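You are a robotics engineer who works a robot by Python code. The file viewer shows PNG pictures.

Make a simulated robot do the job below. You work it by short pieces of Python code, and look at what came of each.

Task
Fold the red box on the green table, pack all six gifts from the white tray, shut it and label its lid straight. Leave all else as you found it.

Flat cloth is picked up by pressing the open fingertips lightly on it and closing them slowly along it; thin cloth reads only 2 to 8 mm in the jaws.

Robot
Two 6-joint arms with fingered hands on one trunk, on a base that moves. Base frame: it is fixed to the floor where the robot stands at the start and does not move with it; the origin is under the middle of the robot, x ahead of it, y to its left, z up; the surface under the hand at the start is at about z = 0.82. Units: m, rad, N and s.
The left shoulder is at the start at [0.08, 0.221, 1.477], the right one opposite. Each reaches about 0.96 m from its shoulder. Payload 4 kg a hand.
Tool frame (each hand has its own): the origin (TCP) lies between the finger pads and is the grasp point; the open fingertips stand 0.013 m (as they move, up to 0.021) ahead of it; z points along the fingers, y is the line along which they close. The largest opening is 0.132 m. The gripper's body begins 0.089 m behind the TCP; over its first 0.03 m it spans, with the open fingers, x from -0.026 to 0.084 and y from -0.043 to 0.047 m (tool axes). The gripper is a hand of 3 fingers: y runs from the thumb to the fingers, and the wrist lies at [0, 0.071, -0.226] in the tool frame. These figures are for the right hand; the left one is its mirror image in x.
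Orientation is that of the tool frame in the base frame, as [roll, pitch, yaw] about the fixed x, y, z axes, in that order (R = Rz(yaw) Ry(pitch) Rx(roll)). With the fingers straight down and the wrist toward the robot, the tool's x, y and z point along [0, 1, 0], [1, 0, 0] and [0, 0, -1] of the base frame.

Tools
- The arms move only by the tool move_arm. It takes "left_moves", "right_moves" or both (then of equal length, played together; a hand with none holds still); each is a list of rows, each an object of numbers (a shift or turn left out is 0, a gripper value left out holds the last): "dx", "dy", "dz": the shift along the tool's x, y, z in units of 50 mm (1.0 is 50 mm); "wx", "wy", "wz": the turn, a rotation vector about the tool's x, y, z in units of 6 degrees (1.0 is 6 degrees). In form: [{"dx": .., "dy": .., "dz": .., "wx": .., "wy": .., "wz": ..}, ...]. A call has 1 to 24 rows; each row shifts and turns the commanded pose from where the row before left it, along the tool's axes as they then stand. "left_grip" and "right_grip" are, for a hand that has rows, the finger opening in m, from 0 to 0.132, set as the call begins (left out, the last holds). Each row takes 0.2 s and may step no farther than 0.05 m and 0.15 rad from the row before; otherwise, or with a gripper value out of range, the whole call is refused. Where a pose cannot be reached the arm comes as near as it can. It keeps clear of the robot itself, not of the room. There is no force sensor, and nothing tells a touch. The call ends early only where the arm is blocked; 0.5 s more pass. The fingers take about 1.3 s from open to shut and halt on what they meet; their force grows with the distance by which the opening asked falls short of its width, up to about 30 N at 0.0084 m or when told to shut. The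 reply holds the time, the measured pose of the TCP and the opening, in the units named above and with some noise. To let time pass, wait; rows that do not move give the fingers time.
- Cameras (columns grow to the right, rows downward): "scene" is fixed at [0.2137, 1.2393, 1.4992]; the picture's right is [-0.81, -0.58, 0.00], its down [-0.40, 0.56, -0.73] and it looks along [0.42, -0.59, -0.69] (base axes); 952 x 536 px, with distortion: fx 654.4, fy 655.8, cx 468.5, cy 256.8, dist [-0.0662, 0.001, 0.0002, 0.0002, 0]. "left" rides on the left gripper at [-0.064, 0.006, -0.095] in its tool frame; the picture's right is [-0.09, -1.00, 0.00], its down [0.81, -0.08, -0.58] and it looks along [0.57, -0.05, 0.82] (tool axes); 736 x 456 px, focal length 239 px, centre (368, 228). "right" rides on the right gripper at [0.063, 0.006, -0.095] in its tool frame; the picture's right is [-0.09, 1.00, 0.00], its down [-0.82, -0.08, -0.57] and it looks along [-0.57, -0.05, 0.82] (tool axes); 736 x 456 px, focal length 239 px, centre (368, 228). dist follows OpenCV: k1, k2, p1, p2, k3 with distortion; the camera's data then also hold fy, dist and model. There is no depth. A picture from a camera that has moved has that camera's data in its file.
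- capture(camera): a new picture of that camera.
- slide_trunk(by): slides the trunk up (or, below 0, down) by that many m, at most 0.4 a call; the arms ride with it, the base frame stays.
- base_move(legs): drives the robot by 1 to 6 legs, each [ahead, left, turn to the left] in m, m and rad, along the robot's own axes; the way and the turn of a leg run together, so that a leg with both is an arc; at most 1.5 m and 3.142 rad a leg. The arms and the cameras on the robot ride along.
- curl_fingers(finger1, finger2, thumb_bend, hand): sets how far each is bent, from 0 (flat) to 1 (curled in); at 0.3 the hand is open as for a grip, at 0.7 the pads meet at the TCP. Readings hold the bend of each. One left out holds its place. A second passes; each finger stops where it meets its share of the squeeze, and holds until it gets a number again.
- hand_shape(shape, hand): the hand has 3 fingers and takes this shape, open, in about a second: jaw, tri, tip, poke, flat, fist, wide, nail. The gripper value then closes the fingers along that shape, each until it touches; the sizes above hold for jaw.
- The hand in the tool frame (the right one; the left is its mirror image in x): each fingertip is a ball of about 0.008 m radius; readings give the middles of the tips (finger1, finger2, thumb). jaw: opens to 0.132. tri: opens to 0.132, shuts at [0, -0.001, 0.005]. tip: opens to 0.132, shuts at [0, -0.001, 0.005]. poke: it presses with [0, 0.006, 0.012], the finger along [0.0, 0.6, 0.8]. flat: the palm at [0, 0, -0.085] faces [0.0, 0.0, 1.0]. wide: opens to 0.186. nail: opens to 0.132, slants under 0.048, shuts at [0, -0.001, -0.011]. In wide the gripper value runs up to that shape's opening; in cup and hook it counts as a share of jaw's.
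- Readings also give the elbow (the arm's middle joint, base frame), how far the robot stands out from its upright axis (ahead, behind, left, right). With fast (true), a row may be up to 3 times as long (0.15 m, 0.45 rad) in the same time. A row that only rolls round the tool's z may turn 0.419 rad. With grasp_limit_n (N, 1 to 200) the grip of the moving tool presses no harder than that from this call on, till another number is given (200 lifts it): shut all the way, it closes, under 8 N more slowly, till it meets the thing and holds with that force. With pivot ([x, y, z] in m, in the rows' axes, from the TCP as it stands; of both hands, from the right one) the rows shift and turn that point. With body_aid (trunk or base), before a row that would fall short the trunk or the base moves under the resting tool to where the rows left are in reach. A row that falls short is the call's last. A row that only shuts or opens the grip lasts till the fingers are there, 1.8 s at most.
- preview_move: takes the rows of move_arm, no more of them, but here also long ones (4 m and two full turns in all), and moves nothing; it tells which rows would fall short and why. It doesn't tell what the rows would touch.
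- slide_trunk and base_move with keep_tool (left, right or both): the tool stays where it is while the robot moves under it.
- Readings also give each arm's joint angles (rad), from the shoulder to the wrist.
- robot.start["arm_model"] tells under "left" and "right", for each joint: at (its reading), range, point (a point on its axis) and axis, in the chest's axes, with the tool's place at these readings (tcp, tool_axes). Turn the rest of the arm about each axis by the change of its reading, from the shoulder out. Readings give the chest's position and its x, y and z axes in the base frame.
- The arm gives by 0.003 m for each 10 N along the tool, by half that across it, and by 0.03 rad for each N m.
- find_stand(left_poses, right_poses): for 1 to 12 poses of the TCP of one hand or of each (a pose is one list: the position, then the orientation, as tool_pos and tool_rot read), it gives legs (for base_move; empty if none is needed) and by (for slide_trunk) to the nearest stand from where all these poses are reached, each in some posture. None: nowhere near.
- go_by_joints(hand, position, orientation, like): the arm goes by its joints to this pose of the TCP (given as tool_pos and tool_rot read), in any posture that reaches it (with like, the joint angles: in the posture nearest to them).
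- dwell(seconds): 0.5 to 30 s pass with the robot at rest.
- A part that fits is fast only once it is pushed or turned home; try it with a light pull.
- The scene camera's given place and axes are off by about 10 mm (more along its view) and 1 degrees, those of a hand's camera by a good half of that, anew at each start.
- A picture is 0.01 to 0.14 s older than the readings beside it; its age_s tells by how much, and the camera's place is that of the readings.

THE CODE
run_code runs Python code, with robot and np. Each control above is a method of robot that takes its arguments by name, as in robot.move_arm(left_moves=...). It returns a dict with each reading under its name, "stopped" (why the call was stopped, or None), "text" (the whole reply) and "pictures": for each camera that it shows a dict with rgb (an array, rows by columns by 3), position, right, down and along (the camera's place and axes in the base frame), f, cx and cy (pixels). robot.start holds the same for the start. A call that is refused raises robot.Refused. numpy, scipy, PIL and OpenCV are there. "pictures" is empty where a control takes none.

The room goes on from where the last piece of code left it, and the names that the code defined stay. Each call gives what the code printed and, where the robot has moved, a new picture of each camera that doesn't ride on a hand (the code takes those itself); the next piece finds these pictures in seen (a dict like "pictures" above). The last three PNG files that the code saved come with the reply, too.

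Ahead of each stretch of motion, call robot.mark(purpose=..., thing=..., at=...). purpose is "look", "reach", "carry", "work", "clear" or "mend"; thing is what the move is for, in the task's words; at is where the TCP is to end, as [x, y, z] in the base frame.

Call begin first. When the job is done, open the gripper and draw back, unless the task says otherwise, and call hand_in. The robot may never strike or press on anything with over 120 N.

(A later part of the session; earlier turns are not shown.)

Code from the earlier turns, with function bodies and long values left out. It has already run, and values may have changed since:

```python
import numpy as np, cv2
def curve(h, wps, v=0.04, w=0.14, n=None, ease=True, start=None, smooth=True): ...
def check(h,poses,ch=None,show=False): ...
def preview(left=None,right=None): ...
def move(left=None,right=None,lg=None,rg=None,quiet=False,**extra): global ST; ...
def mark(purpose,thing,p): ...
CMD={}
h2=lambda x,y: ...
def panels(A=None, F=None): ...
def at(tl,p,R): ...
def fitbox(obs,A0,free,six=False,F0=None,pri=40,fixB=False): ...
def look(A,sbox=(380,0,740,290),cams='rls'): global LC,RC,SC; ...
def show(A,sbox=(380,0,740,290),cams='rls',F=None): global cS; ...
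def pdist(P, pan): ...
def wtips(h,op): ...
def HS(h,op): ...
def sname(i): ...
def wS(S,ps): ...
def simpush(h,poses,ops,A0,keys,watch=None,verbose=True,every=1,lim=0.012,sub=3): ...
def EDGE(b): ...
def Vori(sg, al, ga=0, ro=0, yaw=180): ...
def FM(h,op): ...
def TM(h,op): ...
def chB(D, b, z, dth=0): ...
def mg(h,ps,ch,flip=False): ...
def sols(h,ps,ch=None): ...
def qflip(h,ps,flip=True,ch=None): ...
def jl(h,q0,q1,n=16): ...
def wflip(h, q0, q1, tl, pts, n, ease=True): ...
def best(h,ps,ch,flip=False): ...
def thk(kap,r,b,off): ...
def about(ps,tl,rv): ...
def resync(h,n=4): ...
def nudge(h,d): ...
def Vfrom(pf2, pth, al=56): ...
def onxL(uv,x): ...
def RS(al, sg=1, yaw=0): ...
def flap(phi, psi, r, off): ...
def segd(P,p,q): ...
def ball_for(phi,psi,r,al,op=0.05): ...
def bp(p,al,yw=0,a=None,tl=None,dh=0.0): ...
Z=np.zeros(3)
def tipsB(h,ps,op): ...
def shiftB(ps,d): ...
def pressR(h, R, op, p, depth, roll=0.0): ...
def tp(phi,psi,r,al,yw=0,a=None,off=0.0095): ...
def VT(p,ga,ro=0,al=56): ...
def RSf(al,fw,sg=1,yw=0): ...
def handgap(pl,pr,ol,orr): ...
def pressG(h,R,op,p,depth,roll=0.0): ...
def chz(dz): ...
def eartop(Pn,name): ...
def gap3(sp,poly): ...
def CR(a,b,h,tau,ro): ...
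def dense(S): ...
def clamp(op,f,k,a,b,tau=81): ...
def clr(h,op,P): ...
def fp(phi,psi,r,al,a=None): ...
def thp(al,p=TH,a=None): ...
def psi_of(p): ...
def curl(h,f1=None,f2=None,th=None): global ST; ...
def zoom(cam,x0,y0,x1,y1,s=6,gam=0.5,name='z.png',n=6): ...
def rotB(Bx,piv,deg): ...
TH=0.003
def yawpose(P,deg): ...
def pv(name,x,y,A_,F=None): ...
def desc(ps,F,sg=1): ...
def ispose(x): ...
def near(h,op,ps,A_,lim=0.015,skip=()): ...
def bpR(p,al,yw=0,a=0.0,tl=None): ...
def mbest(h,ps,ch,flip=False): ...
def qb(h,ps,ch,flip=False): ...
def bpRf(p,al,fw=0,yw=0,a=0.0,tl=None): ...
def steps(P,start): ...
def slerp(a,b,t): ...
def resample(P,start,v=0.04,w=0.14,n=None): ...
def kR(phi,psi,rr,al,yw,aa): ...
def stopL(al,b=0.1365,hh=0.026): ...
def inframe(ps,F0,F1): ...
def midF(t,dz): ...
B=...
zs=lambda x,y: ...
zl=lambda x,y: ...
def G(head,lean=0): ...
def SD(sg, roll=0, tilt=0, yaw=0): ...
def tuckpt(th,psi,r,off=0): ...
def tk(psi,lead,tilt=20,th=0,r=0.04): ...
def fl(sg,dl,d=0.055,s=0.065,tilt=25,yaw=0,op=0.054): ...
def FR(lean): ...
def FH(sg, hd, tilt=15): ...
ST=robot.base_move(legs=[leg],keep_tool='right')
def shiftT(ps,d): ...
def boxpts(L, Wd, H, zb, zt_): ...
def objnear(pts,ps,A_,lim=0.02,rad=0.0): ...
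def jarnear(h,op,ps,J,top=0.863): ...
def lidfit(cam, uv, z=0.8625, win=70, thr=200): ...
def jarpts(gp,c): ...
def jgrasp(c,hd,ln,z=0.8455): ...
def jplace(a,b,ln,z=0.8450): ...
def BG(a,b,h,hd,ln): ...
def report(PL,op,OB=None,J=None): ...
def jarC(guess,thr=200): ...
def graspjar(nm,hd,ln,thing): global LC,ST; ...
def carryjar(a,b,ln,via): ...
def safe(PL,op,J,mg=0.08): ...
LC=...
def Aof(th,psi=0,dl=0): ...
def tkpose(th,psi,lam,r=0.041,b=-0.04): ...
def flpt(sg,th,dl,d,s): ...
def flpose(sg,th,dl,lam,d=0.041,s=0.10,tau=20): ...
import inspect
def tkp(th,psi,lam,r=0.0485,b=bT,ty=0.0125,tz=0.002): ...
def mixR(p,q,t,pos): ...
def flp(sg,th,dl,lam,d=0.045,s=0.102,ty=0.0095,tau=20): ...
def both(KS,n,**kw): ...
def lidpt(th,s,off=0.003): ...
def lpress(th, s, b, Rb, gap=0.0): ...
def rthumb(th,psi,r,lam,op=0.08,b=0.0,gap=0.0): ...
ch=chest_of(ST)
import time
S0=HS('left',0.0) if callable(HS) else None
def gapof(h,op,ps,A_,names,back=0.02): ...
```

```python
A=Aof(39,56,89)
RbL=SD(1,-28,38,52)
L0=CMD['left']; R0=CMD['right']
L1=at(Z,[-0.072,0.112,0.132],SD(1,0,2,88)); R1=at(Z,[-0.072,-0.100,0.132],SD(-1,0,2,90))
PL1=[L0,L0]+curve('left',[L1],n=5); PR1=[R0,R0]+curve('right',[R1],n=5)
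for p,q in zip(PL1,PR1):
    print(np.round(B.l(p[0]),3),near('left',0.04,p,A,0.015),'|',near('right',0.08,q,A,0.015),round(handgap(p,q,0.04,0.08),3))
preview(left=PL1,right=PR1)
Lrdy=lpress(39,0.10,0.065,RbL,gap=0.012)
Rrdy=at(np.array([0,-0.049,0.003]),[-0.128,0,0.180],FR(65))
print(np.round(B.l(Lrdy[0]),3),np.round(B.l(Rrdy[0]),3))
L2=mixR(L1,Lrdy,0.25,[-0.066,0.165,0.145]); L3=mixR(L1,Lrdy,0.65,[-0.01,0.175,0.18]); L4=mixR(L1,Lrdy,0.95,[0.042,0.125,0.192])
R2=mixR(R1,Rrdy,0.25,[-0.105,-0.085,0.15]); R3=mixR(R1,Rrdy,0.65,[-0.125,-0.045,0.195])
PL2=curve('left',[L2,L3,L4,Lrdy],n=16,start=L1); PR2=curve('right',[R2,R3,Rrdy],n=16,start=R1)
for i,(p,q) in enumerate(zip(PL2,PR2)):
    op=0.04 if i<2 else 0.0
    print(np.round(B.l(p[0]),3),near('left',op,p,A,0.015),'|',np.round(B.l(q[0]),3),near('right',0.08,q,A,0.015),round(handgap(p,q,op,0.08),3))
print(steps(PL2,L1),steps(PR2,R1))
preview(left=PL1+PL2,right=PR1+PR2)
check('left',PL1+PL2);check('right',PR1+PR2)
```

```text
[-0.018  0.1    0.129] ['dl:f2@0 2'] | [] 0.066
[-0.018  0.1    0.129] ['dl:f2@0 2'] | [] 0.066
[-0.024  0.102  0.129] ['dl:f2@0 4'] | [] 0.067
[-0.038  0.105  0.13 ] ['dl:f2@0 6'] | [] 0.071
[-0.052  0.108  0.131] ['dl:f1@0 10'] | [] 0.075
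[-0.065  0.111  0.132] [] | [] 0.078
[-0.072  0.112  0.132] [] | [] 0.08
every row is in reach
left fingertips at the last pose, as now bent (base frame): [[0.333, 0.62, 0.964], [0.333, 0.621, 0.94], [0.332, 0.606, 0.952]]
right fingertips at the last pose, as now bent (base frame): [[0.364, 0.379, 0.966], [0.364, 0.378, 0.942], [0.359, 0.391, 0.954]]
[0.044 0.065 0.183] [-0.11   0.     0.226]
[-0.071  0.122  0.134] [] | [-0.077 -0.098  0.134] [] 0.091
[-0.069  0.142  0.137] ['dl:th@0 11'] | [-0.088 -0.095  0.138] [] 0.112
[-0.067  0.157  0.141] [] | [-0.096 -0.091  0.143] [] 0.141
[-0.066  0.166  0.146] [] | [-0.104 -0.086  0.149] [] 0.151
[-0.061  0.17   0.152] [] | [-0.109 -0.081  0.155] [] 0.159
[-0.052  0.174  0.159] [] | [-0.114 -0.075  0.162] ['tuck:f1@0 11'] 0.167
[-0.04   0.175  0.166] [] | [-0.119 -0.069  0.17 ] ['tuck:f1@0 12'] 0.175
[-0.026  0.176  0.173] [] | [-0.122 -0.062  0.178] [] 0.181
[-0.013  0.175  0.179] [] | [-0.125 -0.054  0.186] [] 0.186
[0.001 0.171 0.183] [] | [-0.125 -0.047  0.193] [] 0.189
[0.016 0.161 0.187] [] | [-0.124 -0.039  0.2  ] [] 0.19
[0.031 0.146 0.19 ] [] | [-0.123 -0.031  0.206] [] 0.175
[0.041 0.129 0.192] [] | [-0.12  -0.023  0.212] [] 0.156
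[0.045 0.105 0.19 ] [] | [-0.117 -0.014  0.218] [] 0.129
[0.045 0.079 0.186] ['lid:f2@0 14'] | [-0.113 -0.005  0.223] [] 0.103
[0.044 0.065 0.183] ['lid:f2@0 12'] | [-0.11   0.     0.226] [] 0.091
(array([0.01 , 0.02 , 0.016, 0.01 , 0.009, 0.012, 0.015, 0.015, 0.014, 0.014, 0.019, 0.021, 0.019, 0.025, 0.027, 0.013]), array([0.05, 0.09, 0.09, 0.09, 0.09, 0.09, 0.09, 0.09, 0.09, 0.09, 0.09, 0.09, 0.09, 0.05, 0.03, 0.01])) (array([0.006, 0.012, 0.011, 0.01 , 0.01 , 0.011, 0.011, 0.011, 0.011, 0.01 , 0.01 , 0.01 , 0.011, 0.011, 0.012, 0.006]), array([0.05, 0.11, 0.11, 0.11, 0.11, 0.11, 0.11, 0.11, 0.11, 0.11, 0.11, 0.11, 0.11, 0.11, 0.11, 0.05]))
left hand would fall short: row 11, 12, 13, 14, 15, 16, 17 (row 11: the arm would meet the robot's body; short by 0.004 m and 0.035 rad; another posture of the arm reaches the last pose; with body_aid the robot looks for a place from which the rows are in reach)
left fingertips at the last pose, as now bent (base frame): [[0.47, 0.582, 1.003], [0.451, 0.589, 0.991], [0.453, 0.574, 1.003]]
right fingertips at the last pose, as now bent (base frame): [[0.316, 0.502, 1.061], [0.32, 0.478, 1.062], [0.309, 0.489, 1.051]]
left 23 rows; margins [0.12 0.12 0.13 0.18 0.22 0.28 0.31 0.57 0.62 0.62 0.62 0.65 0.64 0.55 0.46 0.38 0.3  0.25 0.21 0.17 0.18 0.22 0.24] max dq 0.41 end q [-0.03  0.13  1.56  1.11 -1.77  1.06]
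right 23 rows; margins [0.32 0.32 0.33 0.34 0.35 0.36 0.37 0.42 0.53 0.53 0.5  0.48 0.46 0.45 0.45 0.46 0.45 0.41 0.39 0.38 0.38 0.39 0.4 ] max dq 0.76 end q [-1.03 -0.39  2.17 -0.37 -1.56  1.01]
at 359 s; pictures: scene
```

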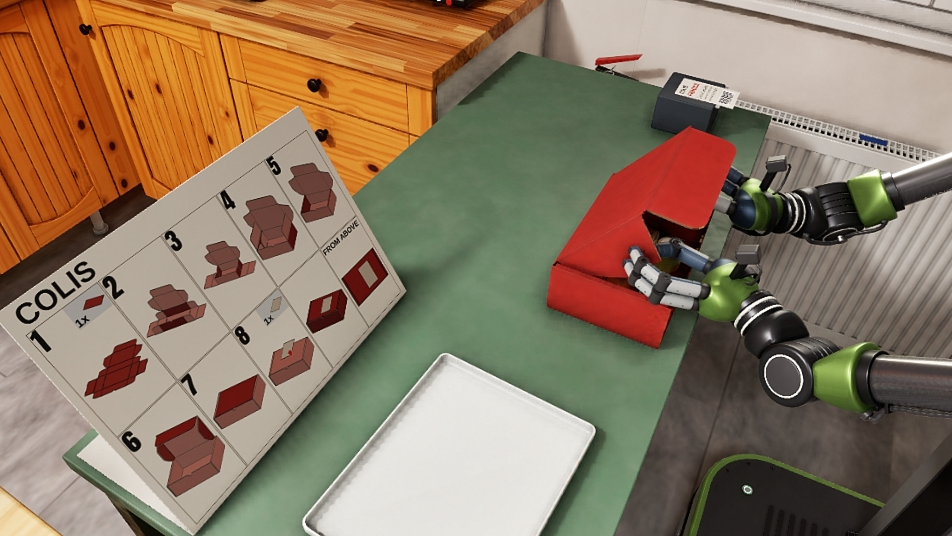

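```python
def pv(left=None,right=None):
    import io,contextlib
    s=io.StringIO()
    with contextlib.redirect_stdout(s): preview(left=left,right=right)
    return [l for l in s.getvalue().split('\n') if 'fingertips' not in l and l]
check('left',PL1+PL2,show=True)
L1=at(Z,[-0.060,0.110,0.148],SD(1,0,4,89))
PL1=[L0,L0]+curve('left',[L1],n=5)
print([near('left',0.04,p,A,0.012) for p in PL1])
for (t2,t3) in [(0.1,0.3),(0.15,0.45),(0.3,0.7),(0.45,0.85),(0.05,0.15)]:
    L2=mixR(L1,Lrdy,t2,[-0.052,0.152,0.158]); L3=mixR(L1,Lrdy,t3,[0.0,0.162,0.175]); L4=mixR(L1,Lrdy,0.9,[0.042,0.125,0.192])
    PL2=curve('left',[L2,L3,L4,Lrdy],n=16,start=L1)
    print(t2,t3,pv(left=PL1+PL2))
    print('   ',[near('left',0.04 if i<2 else 0.0,p,A,0.012) for i,p in enumerate(PL2)])
```

```text
[-0.018  0.1    0.129] [-0.41 -0.27  1.16  2.75 -0.84 -1.34]
[-0.018  0.1    0.129] [-0.41 -0.27  1.16  2.75 -0.84 -1.34]
[-0.024  0.102  0.129] [-0.41 -0.3   1.21  2.73 -0.81 -1.31]
[-0.038  0.105  0.13 ] [-0.41 -0.36  1.29  2.69 -0.76 -1.25]
[-0.052  0.108  0.131] [-0.41 -0.41  1.36  2.64 -0.71 -1.18]
[-0.065  0.111  0.132] [-0.4  -0.46  1.43  2.58 -0.67 -1.11]
[-0.072  0.112  0.132] [-0.4  -0.49  1.46  2.55 -0.65 -1.07]
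[-0.071  0.122  0.134] [-0.27 -0.51  1.51  2.29 -0.69 -0.83]
[-0.069  0.142  0.137] [-0.02 -0.53  1.6   1.88 -0.85 -0.47]
[-0.067  0.157  0.141] [ 0.17 -0.54  1.68  1.62 -1.03 -0.24]
[-0.066  0.166  0.146] [ 0.27 -0.53  1.74  1.47 -1.17 -0.07]
[-0.061  0.17   0.152] [ 0.32 -0.5   1.8   1.36 -1.27  0.08]
[-0.052  0.174  0.159] [ 0.34 -0.46  1.84  1.27 -1.37  0.22]
[-0.04   0.175  0.166] [ 0.34 -0.4   1.86  1.22 -1.46  0.36]
[-0.026  0.176  0.173] [ 0.32 -0.33  1.87  1.17 -1.55  0.49]
[-0.013  0.175  0.179] [ 0.31 -0.25  1.86  1.15 -1.63  0.6 ]
[0.001 0.171 0.183] [ 0.28 -0.17  1.82  1.13 -1.7   0.71]
[0.016 0.161 0.187] [ 0.23 -0.08  1.78  1.12 -1.76  0.81]
[0.031 0.146 0.19 ] [ 0.18  0.    1.71  1.12 -1.8   0.9 ]
[0.041 0.129 0.192] [ 0.13  0.08  1.64  1.12 -1.84  0.97]
[0.045 0.105 0.19 ] [ 0.07  0.11  1.6   1.12 -1.83  1.02]
[0.045 0.079 0.186] [ 0.    0.13  1.58  1.12 -1.79  1.05]
[0.044 0.065 0.183] [-0.03  0.13  1.56  1.11 -1.77  1.06]
left 23 rows; margins [0.12 0.12 0.13 0.18 0.22 0.28 0.31 0.57 0.62 0.62 0.62 0.65 0.64 0.55 0.46 0.38 0.3  0.25 0.21 0.17 0.18 0.22 0.24] max dq 0.41 end q [-0.03  0.13  1.56  1.11 -1.77  1.06]
[['dl:f2@0 2'], ['dl:f2@0 2'], ['dl:f2@0 4'], ['dl:f2@0 6'], ['dl:f2@0 8'], ['dl:f2@0 11'], []]
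0.1 0.3 ['every row is in reach']
    [[], ['dl:th@0 6'], [], [], [], ['dl:th@41 11'], ['dl:th@45 10'], ['lid:th@56 10', 'tuck:th@60 12', 'dl:th@45 8'], ['lid:th@56 9', 'tuck:th@56 11', 'dl:th@45 9'], ['lid:th@52 10', 'dl:th@45 12'], [], [], [], [], [], ['lid:f2@0 12']]
0.15 0.45 ['every row is in reach']
    [[], ['dl:th@0 6'], [], [], [], [], [], [], ['dl:th@41 11'], ['lid:th@52 10', 'dl:th@45 11'], [], [], [], [], [], ['lid:f2@0 12']]
0.3 0.7 ['every row is in reach']
    [[], [], ['dl:th@0 10'], [], [], [], [], [], [], [], [], [], [], [], [], ['lid:f2@0 12']]
0.45 0.85 ['every row is in reach']
    [[], [], ['dl:th@0 6'], ['dl:th@0 11'], [], [], [], [], [], [], [], [], [], [], [], ['lid:f2@0 12']]
0.05 0.15 ['every row is in reach']
    [[], ['dl:th@0 6'], [], ['dl:th@45 9'], ['tuck:th@67 10', 'dl:th@49 8'], ['lid:th@52 11', 'tuck:th@67 8', 'dl:th@49 7'], ['lid:th@56 8', 'tuck:th@67 8', 'dl:th@49 6'], ['lid:th@56 7', 'tuck:th@64 9', 'dl:th@49 6'], ['lid:th@56 7', 'tuck:th@60 9', 'dl:th@49 8'], ['lid:th@56 9', 'tuck:th@60 11', 'dl:th@49 11'], ['lid:th@52 12'], [], [], [], [], ['lid:f2@0 12']]
at 359 s; pictures: scene
```

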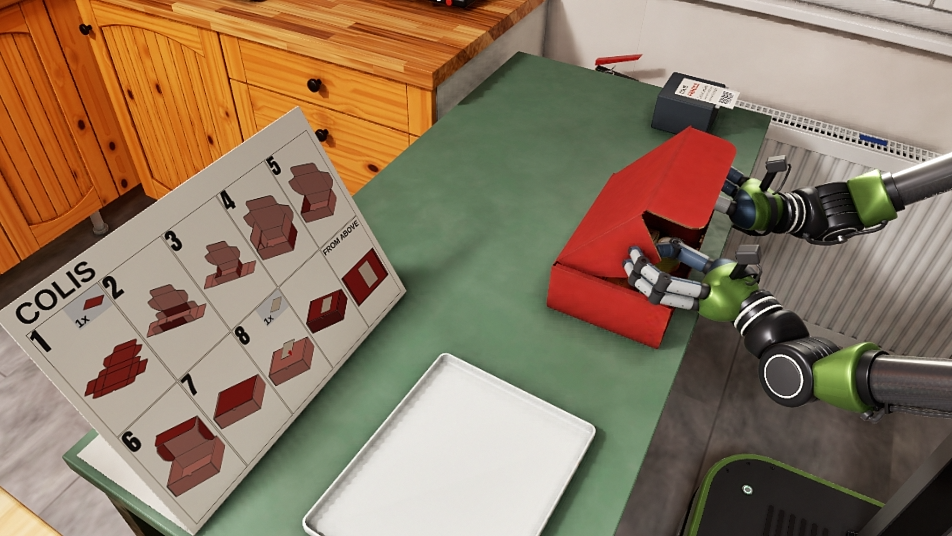

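```python
L1=at(Z,[-0.062,0.110,0.146],SD(1,0,4,89))
PL1=[L0,L0]+curve('left',[L1],n=5)
mark('clear','dust flaps of the red box',R1[0])
r=move(left=PL1,right=PR1,lg=0.04,rg=0.08)
look(A,(480,0,860,380))
```

```text
left tcp [-0.0646  0.1093  0.1447] err [-2.6 -0.7 -1.3] [-0.2 -0.5  0.1] open 0.0406 wide q [-0.45 -0.5   1.53  2.6  -0.56 -1.07]
   tips [[-0.0584, 0.1374, 0.1553], [-0.0597, 0.1374, 0.1324], [-0.061, 0.081, 0.1444]]
right tcp [-0.0719 -0.0981  0.1332] err [0.1 1.9 1.2] [ 0.1 -0.  -0. ] open 0.0808 wide q [-0.3  -0.52  1.48  2.5  -0.69 -1.03]
   tips [[-0.0664, -0.1461, 0.1446], [-0.0659, -0.1453, 0.1209], [-0.0682, -0.0494, 0.1331]]
t 363.3 stopped None chest z 1.5351
at 363 s; pictures: scene, r.png, l.png, s.png
```

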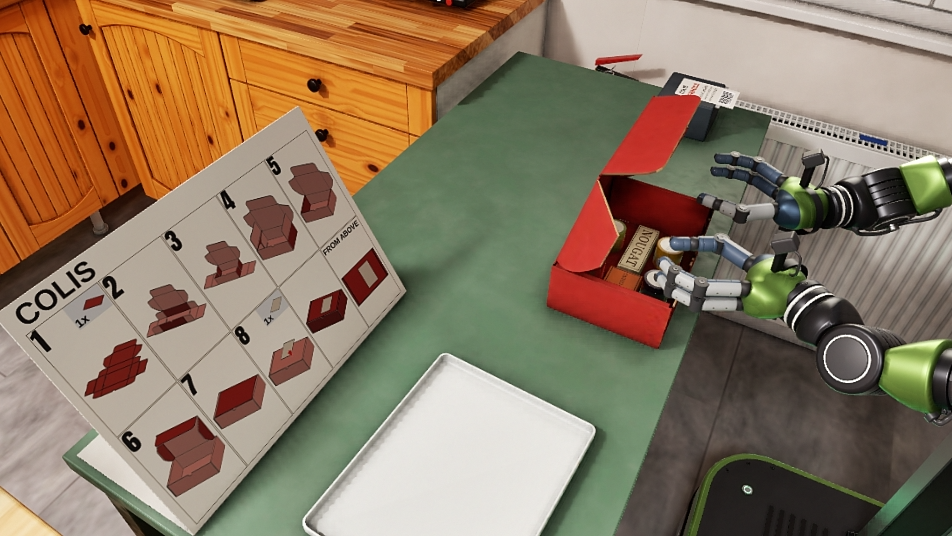

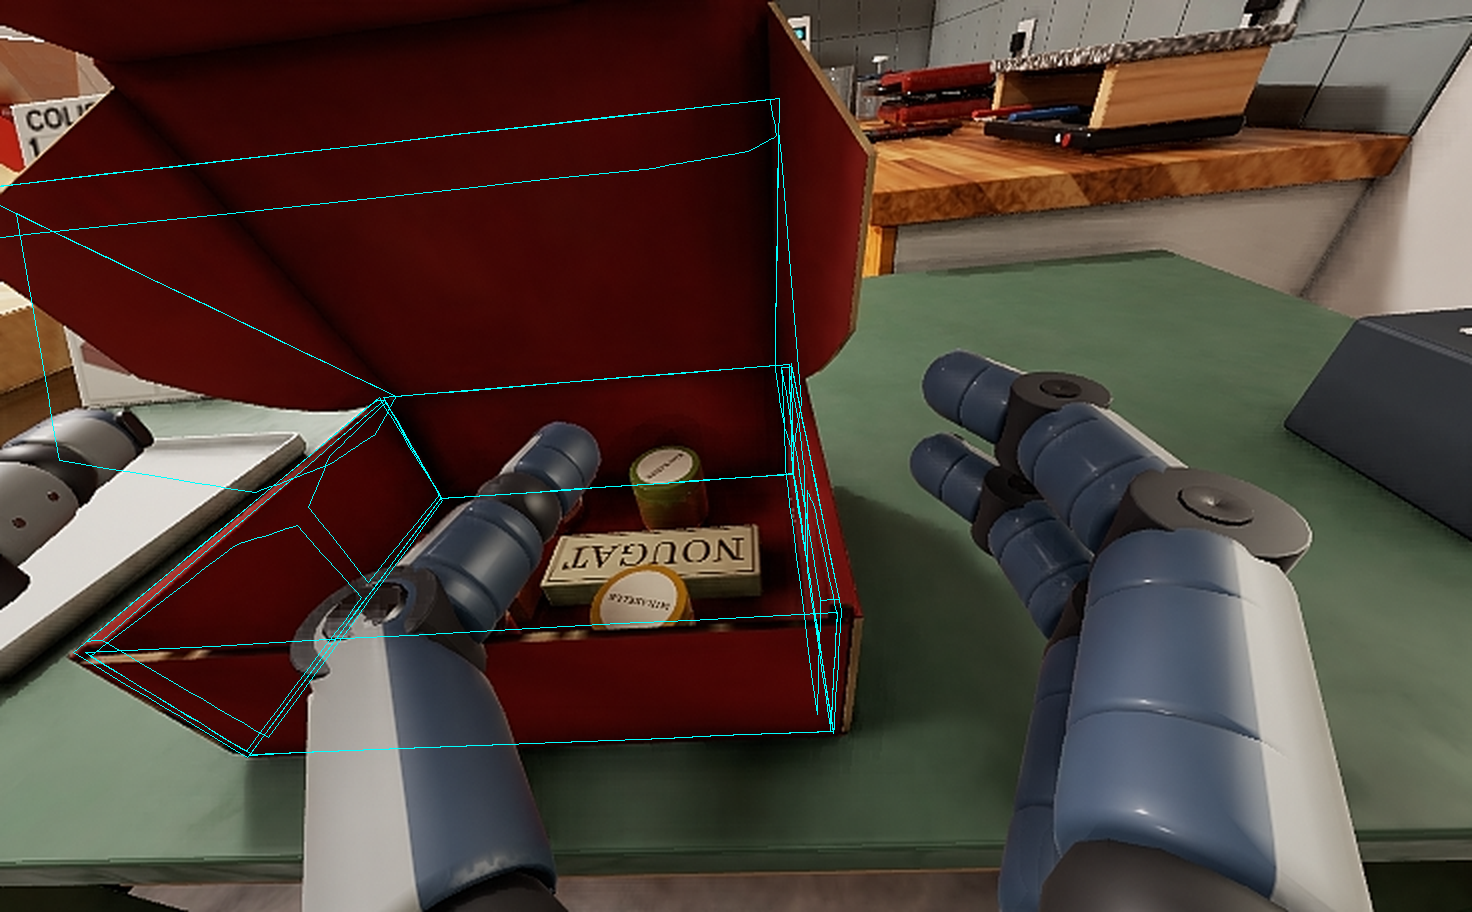

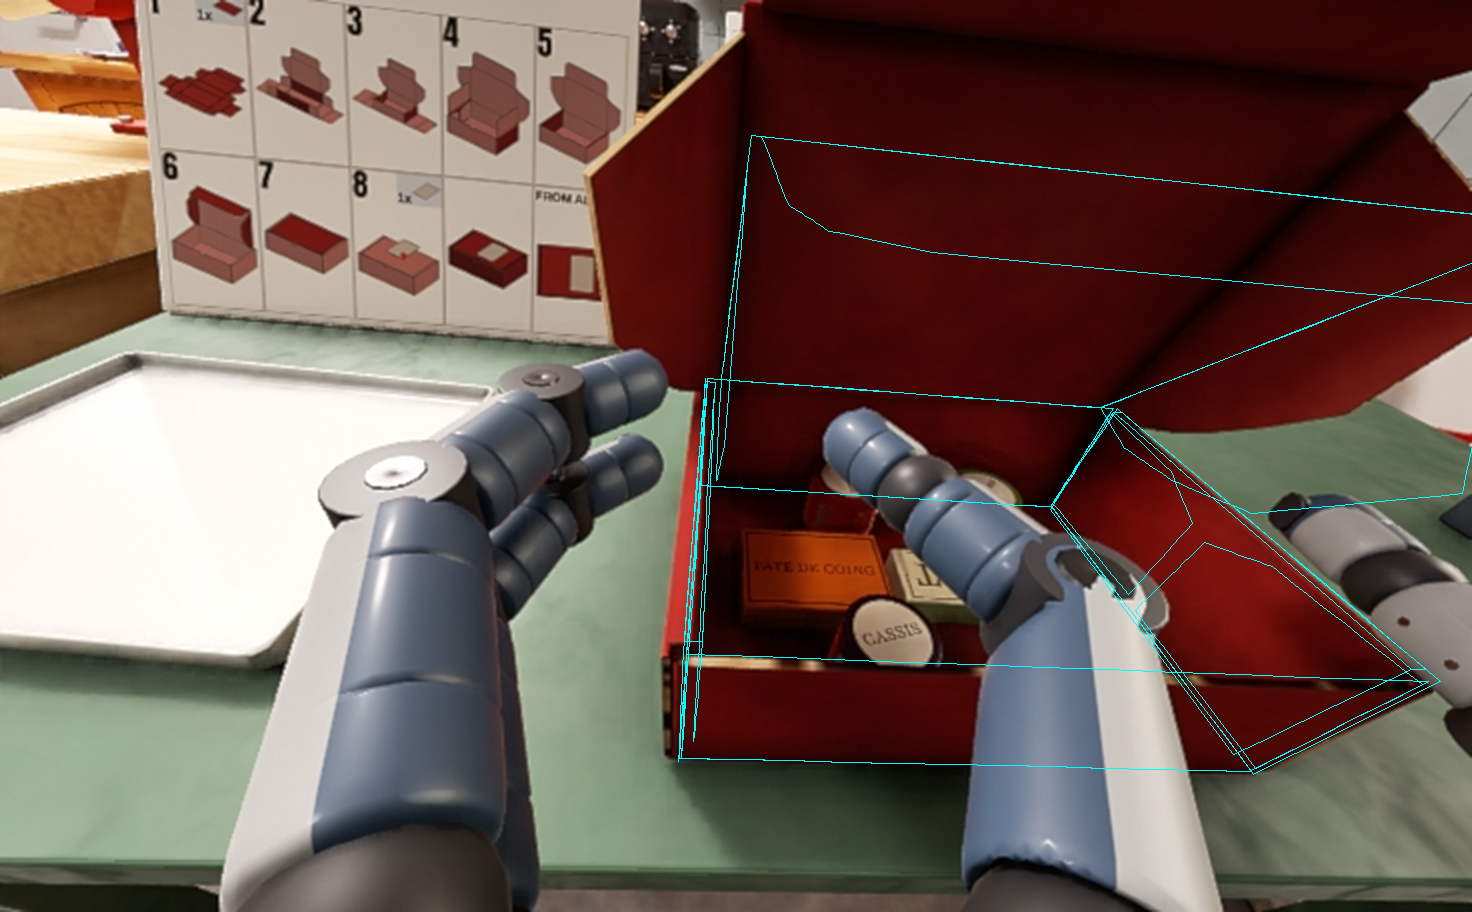

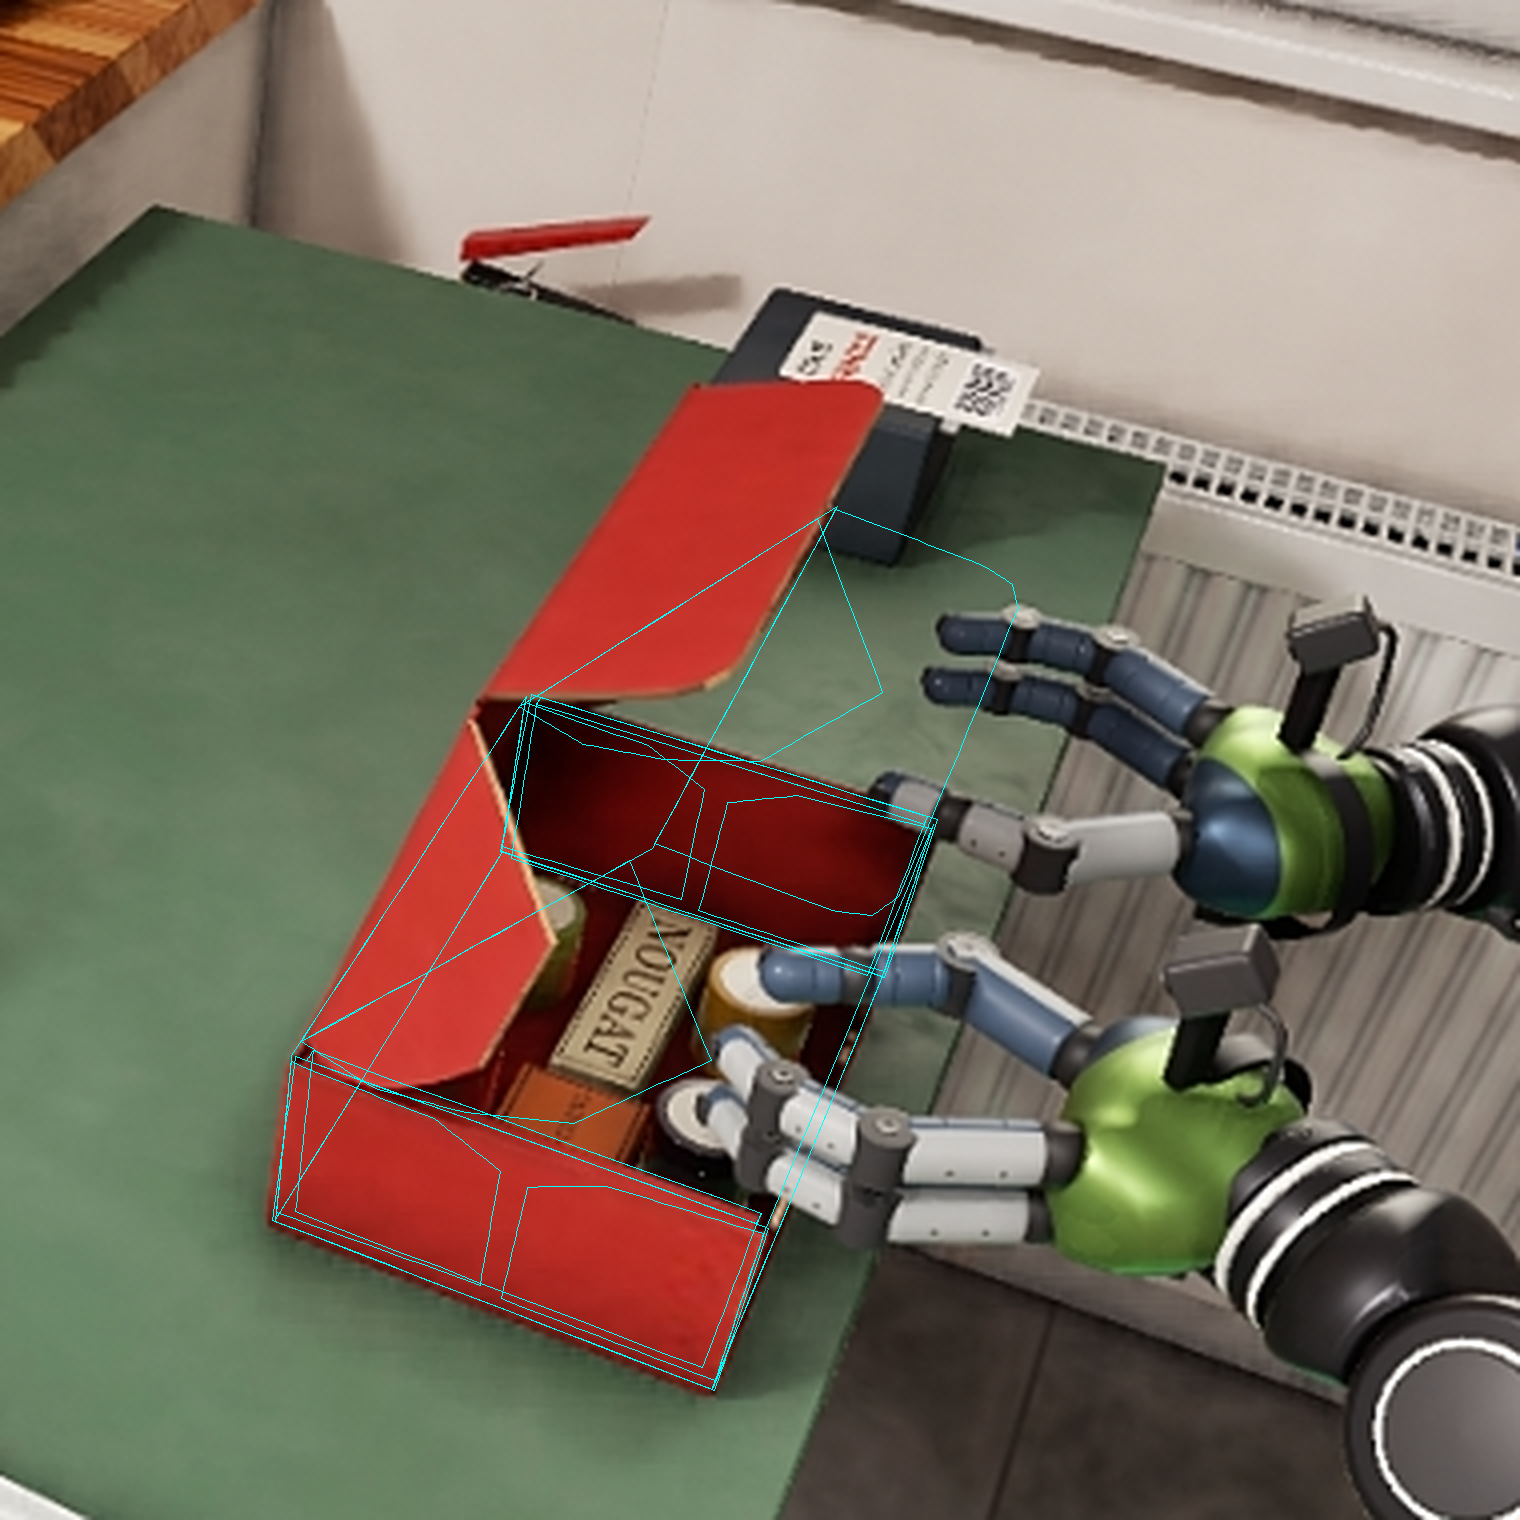

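```python
obs=[(SC,cS(557,941),('dl',0.07,-0.125)),(SC,cS(478,1068),('dl',0.07,-0.067)),
     (LC,h2(592,178),('dl',0.07,-0.125)),(LC,h2(612,343),('dl',0.07,-0.067)),
     (RC,h2(868,154),('dr',0.07,0.125)),(RC,h2(853,328),('dr',0.07,0.067)),
     (SC,cS(480,701),('lid',0.158,0.1135)),(SC,cS(697,386),('lid',0.158,-0.1135)),
     (RC,h2(108,91),('dl',0.0,-0.149)),(LC,h2(1407,112),('dr',0.0,0.149))]
print(panels(A)['dr'][2],panels(A)['lid'][2])
A1=Aof(14,55,65)
res=fitbox(obs,A1,['lid','dl','dr'],fixB=True)
print(res)
```

```text
[[0.    0.   ]
 [0.027 0.011]
 [0.05  0.035]
 [0.07  0.067]
 [0.07  0.125]
 [0.    0.149]] [[ 0.     -0.1135]
 [ 0.158  -0.1135]
 [ 0.158   0.1135]
 [ 0.      0.1135]]
Fr(0.4179,0.5022,7.30 deg) h,roll,pitch 0.0 [-0. -0.] {'k': 88.0, 'lid': 16.1, 'f': 90.0, 'efr': 90.0, 'ekr': 90.0, 'efl': 90.0, 'ekl': 90.0, 'sl': 90.0, 'tl': 90.0, 'il': 90.0, 'sr': 90.0, 'tr': 90.0, 'ir': 90.0, 'tuck': 55.0, 'dl': 51.7, 'dr': 67.3}
  res [ 3.2  2.   0.9  2.1  5.3  2.9  1.5  1.3 11.6  7.7]
(Fr(0.4179,0.5022,7.30 deg), {'k': 88, 'lid': np.float64(16.07609926778723), 'f': 90, 'efr': 90, 'ekr': 90, 'efl': 90, 'ekl': 90, 'sl': 90, 'tl': 90, 'il': 90, 'sr': 90, 'tr': 90, 'ir': 90, 'tuck': 55, 'dl': np.float64(51.69890493438465), 'dr': np.float64(67.31283140799223)})
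at 363 s; pictures: none, as the robot has not moved
```

```python
A=dict(res[1]); A['tuck']=56
show(A,(480,0,860,380))
```

```text
at 363 s; pictures: r.png, l.png, s.png
```

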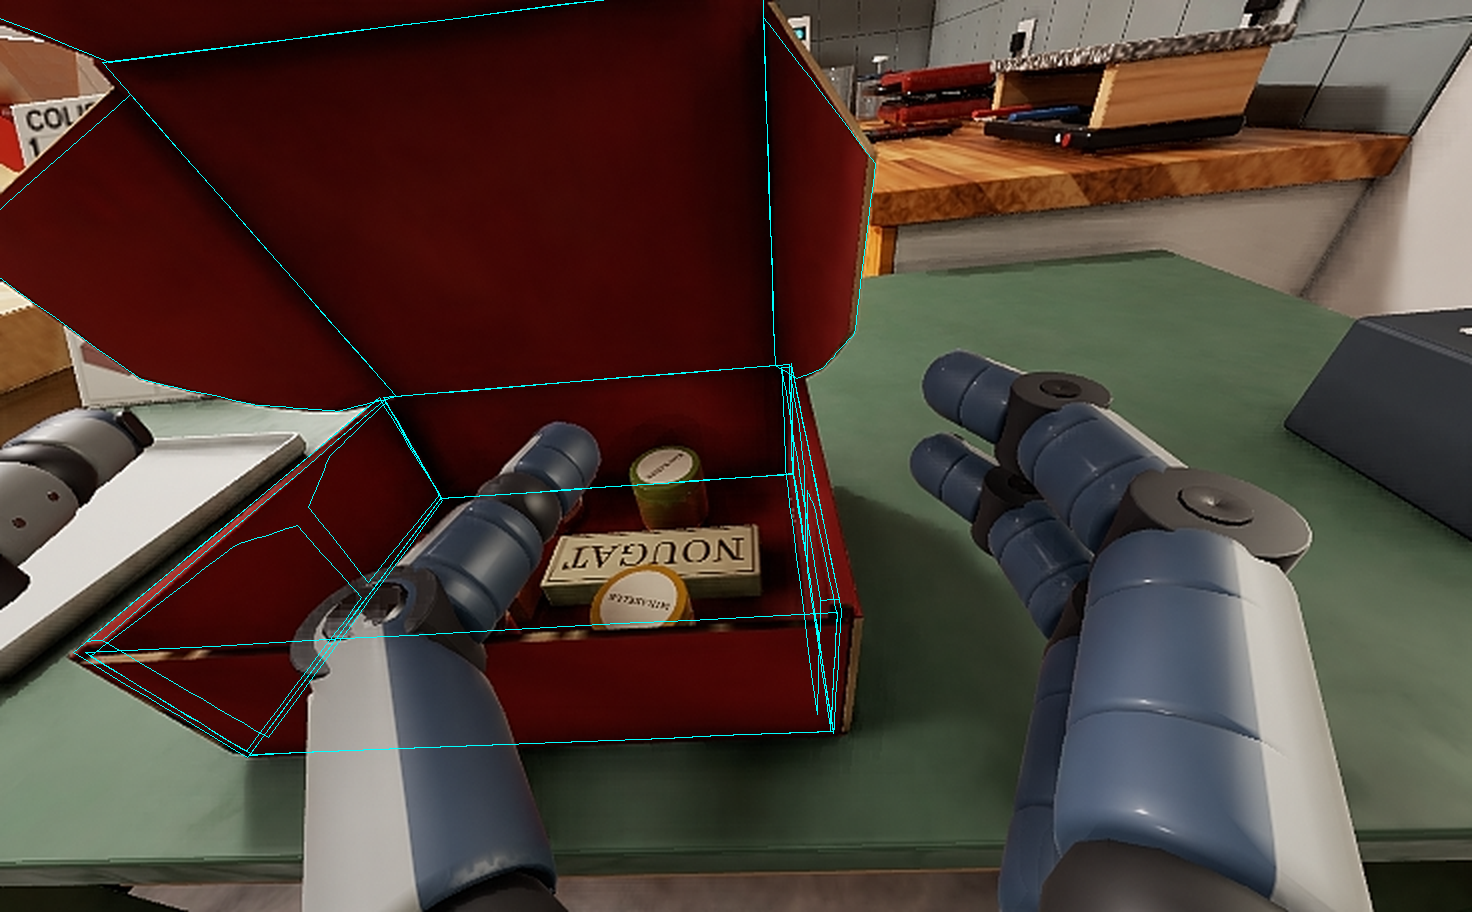

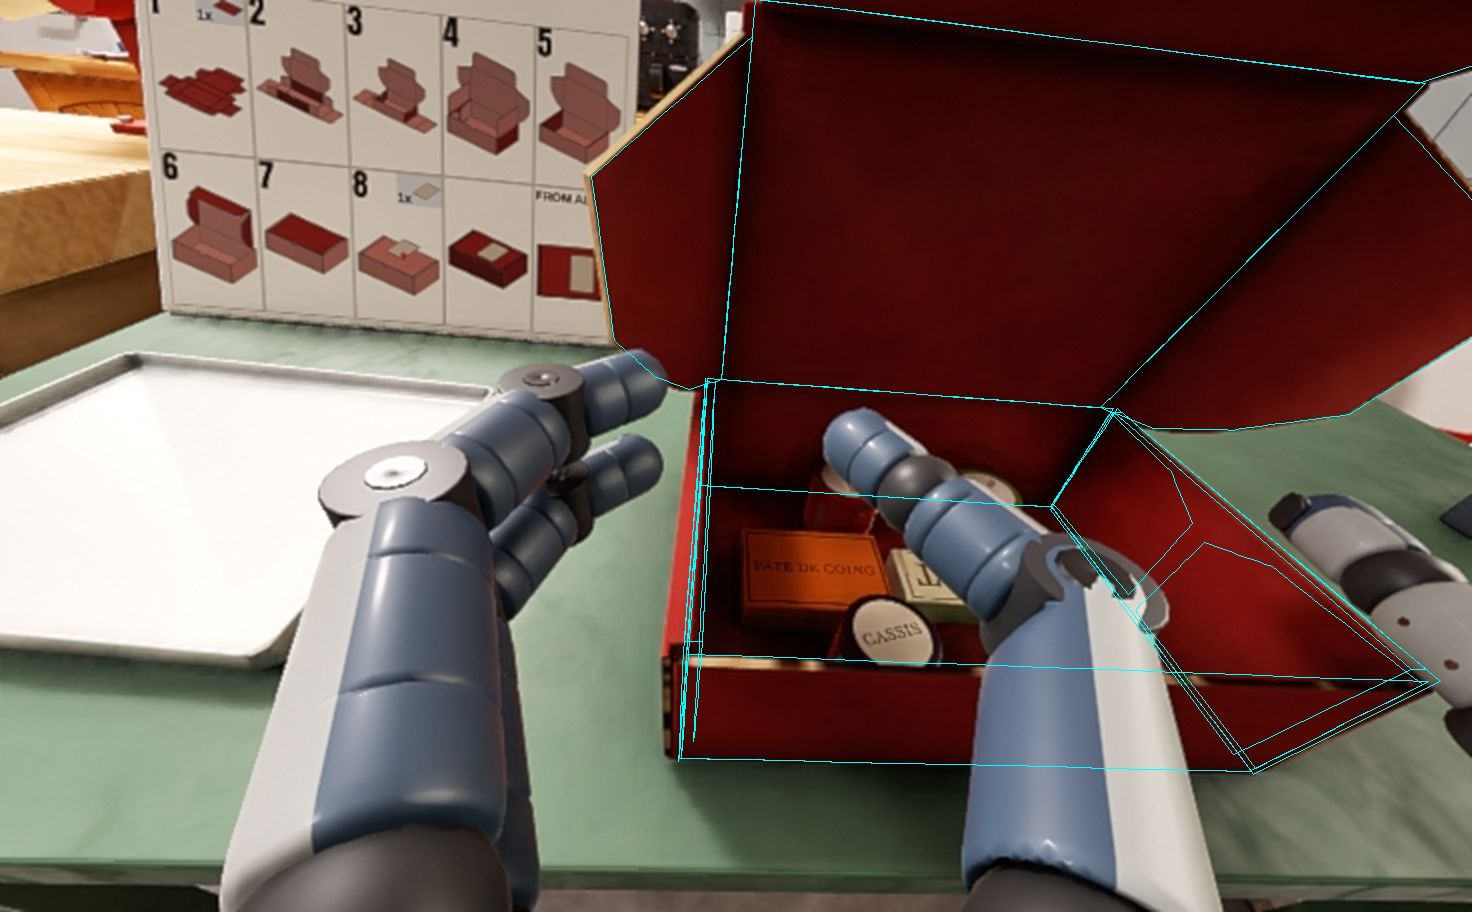

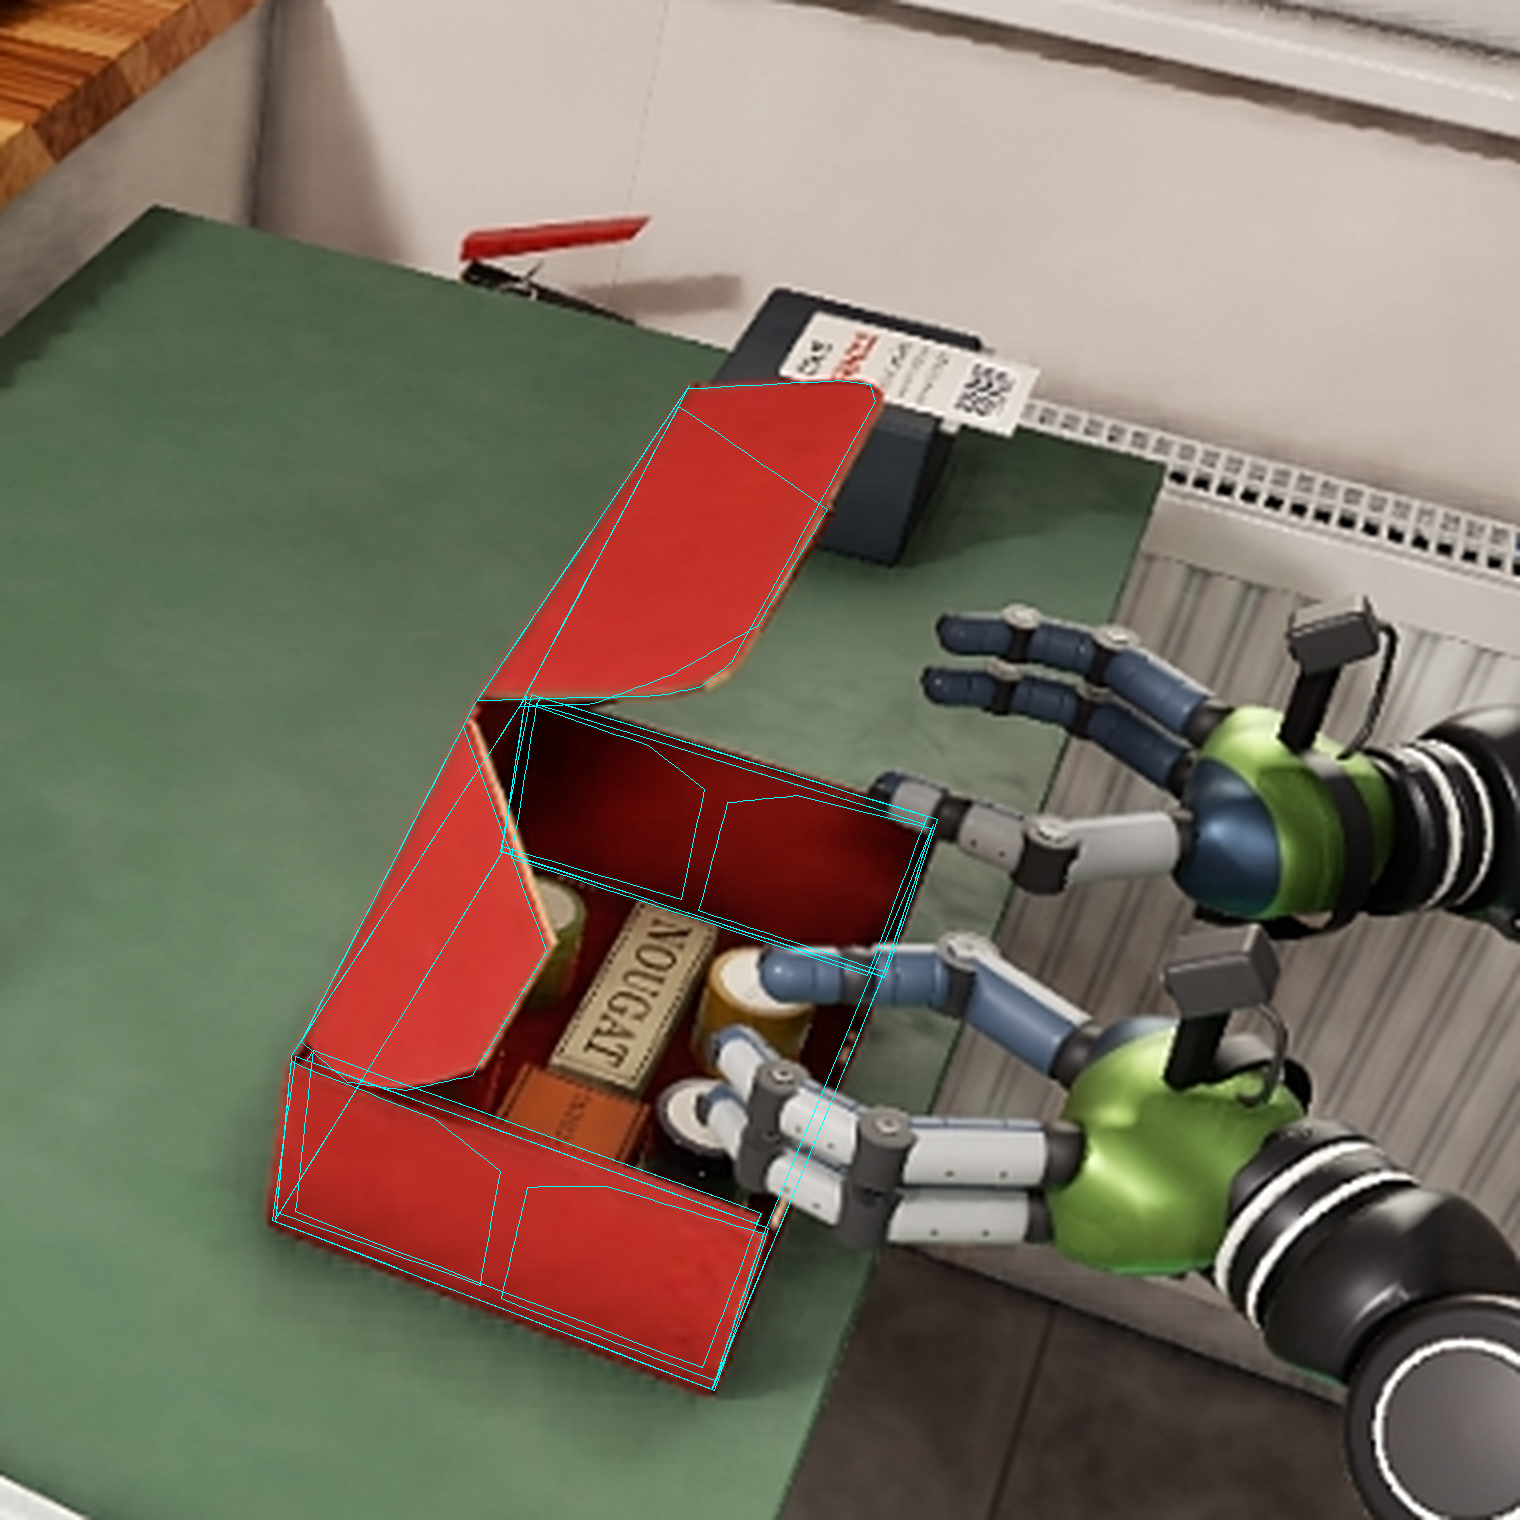

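```python
gL=flp(1,14,52,70,d=0.045,s=0.104,ty=0.003,tau=22); gR=flp(-1,14,67,81,d=0.045,s=0.104,ty=0.003,tau=22)
aL=shiftT(gL,[0,0.002,-0.04]); aR=shiftT(gR,[0,0.002,-0.04])
print(np.round(B.l(gL[0]),4),np.round(B.l(aL[0]),4),np.round(B.l(gR[0]),4))
PL=curve('left',[mixR(CMD['left'],gL,0.8,B.l(aL[0])-np.array([0.004,0.004,0.006])),gL],n=8); PR=curve('right',[mixR(CMD['right'],gR,0.8,B.l(aR[0])-np.array([0.004,-0.002,0.008])),gR],n=8)
for p,q in zip(PL,PR):
    print(np.round(B.l(p[0]),3),near('left',0.046,p,A,0.02),'|',np.round(B.l(q[0]),3),near('right',0.046,q,A,0.02))
print(steps(PL,CMD['left']),steps(PR,CMD['right']))
print(pv(left=PL,right=PR))
```

```text
[0.0232 0.1384 0.1725] [-0.0135  0.1529  0.1788] [ 0.018  -0.1281  0.1712]
[-0.059  0.117  0.15 ] [] | [-0.069 -0.105  0.137] []
[-0.052  0.131  0.159] [] | [-0.061 -0.115  0.148] []
[-0.042  0.141  0.166] [] | [-0.051 -0.124  0.157] []
[-0.03   0.148  0.171] ['dl:f1@0 18'] | [-0.038 -0.131  0.165] []
[-0.018  0.149  0.173] ['dl:f1@0 10'] | [-0.022 -0.134  0.169] ['dr:f1@0 13']
[-0.002  0.146  0.173] ['dl:f2@0 8'] | [-0.006 -0.134  0.17 ] ['dr:f2@0 13']
[0.015 0.142 0.173] ['dl:f2@0 13'] | [ 0.01  -0.131  0.171] ['dr:f2@0 15']
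[0.023 0.138 0.172] ['dl:f2@0 15'] | [ 0.018 -0.128  0.171] ['dr:f2@0 16']
(array([0.009, 0.017, 0.016, 0.014, 0.012, 0.017, 0.017, 0.009]), array([0.03, 0.06, 0.06, 0.06, 0.06, 0.04, 0.03, 0.01])) (array([0.008, 0.016, 0.016, 0.016, 0.016, 0.016, 0.016, 0.008]), array([0.01, 0.03, 0.03, 0.04, 0.04, 0.02, 0.01, 0.01]))
['every row is in reach']
at 363 s; pictures: scene
```

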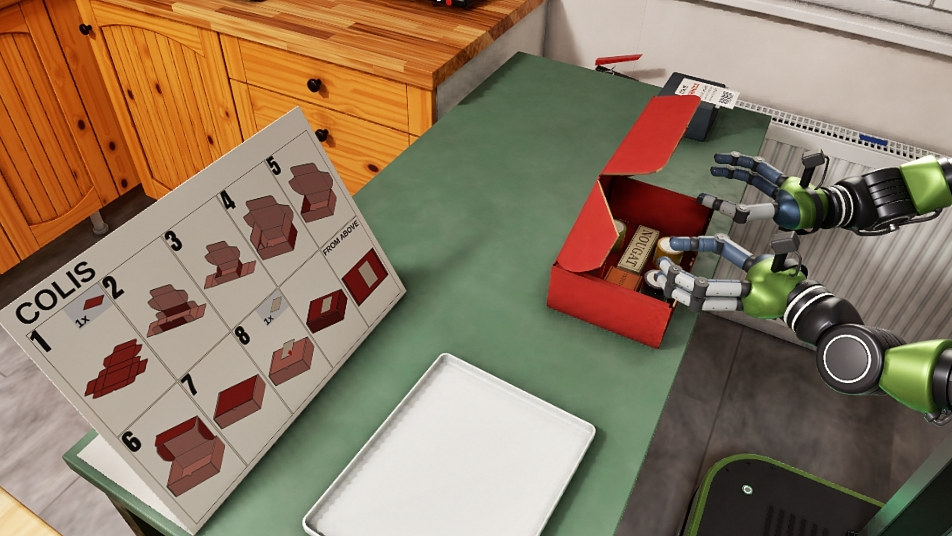

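```python
mark('mend','dust flaps of the red box',gR[0])
r=move(left=PL,right=PR,lg=0.046,rg=0.046,quiet=True)
r=move(left=[gL],right=[gR],lg=0.0,rg=0.0)
for h in ('left','right'): print(h,np.round(ST[h+'_fingertips'],4).tolist())
look(A,(480,0,860,380))
```

```text
left tcp [0.0227 0.1394 0.1732] err [-0.5  1.   0.7] [-0.3 -0.1 -0. ] open 0.0004 wide q [ 0.15 -0.3   1.59  1.51 -1.17 -0.21]
   tips [[0.0313, 0.1428, 0.1846], [0.028, 0.1484, 0.1611], [0.0236, 0.1332, 0.1723]]
right tcp [ 0.0189 -0.1261  0.1727] err [0.9 2.  1.5] [-0.3  0.2  0. ] open 0.0003 wide q [ 0.13 -0.38  1.63  1.62 -0.96 -0.23]
   tips [[0.0263, -0.1304, 0.184], [0.0238, -0.1328, 0.1606], [0.02, -0.1185, 0.172]]
t 369.4 stopped None chest z 1.5349
left [[-0.0118, 0.007, 0.0052], [0.0124, 0.0093, 0.0038], [0.0, -0.0056, 0.0029]]
right [[0.0119, 0.0059, 0.005], [-0.0117, 0.0068, 0.0056], [0.0, -0.0074, 0.0023]]
at 369 s; pictures: scene, r.png, l.png, s.png
```

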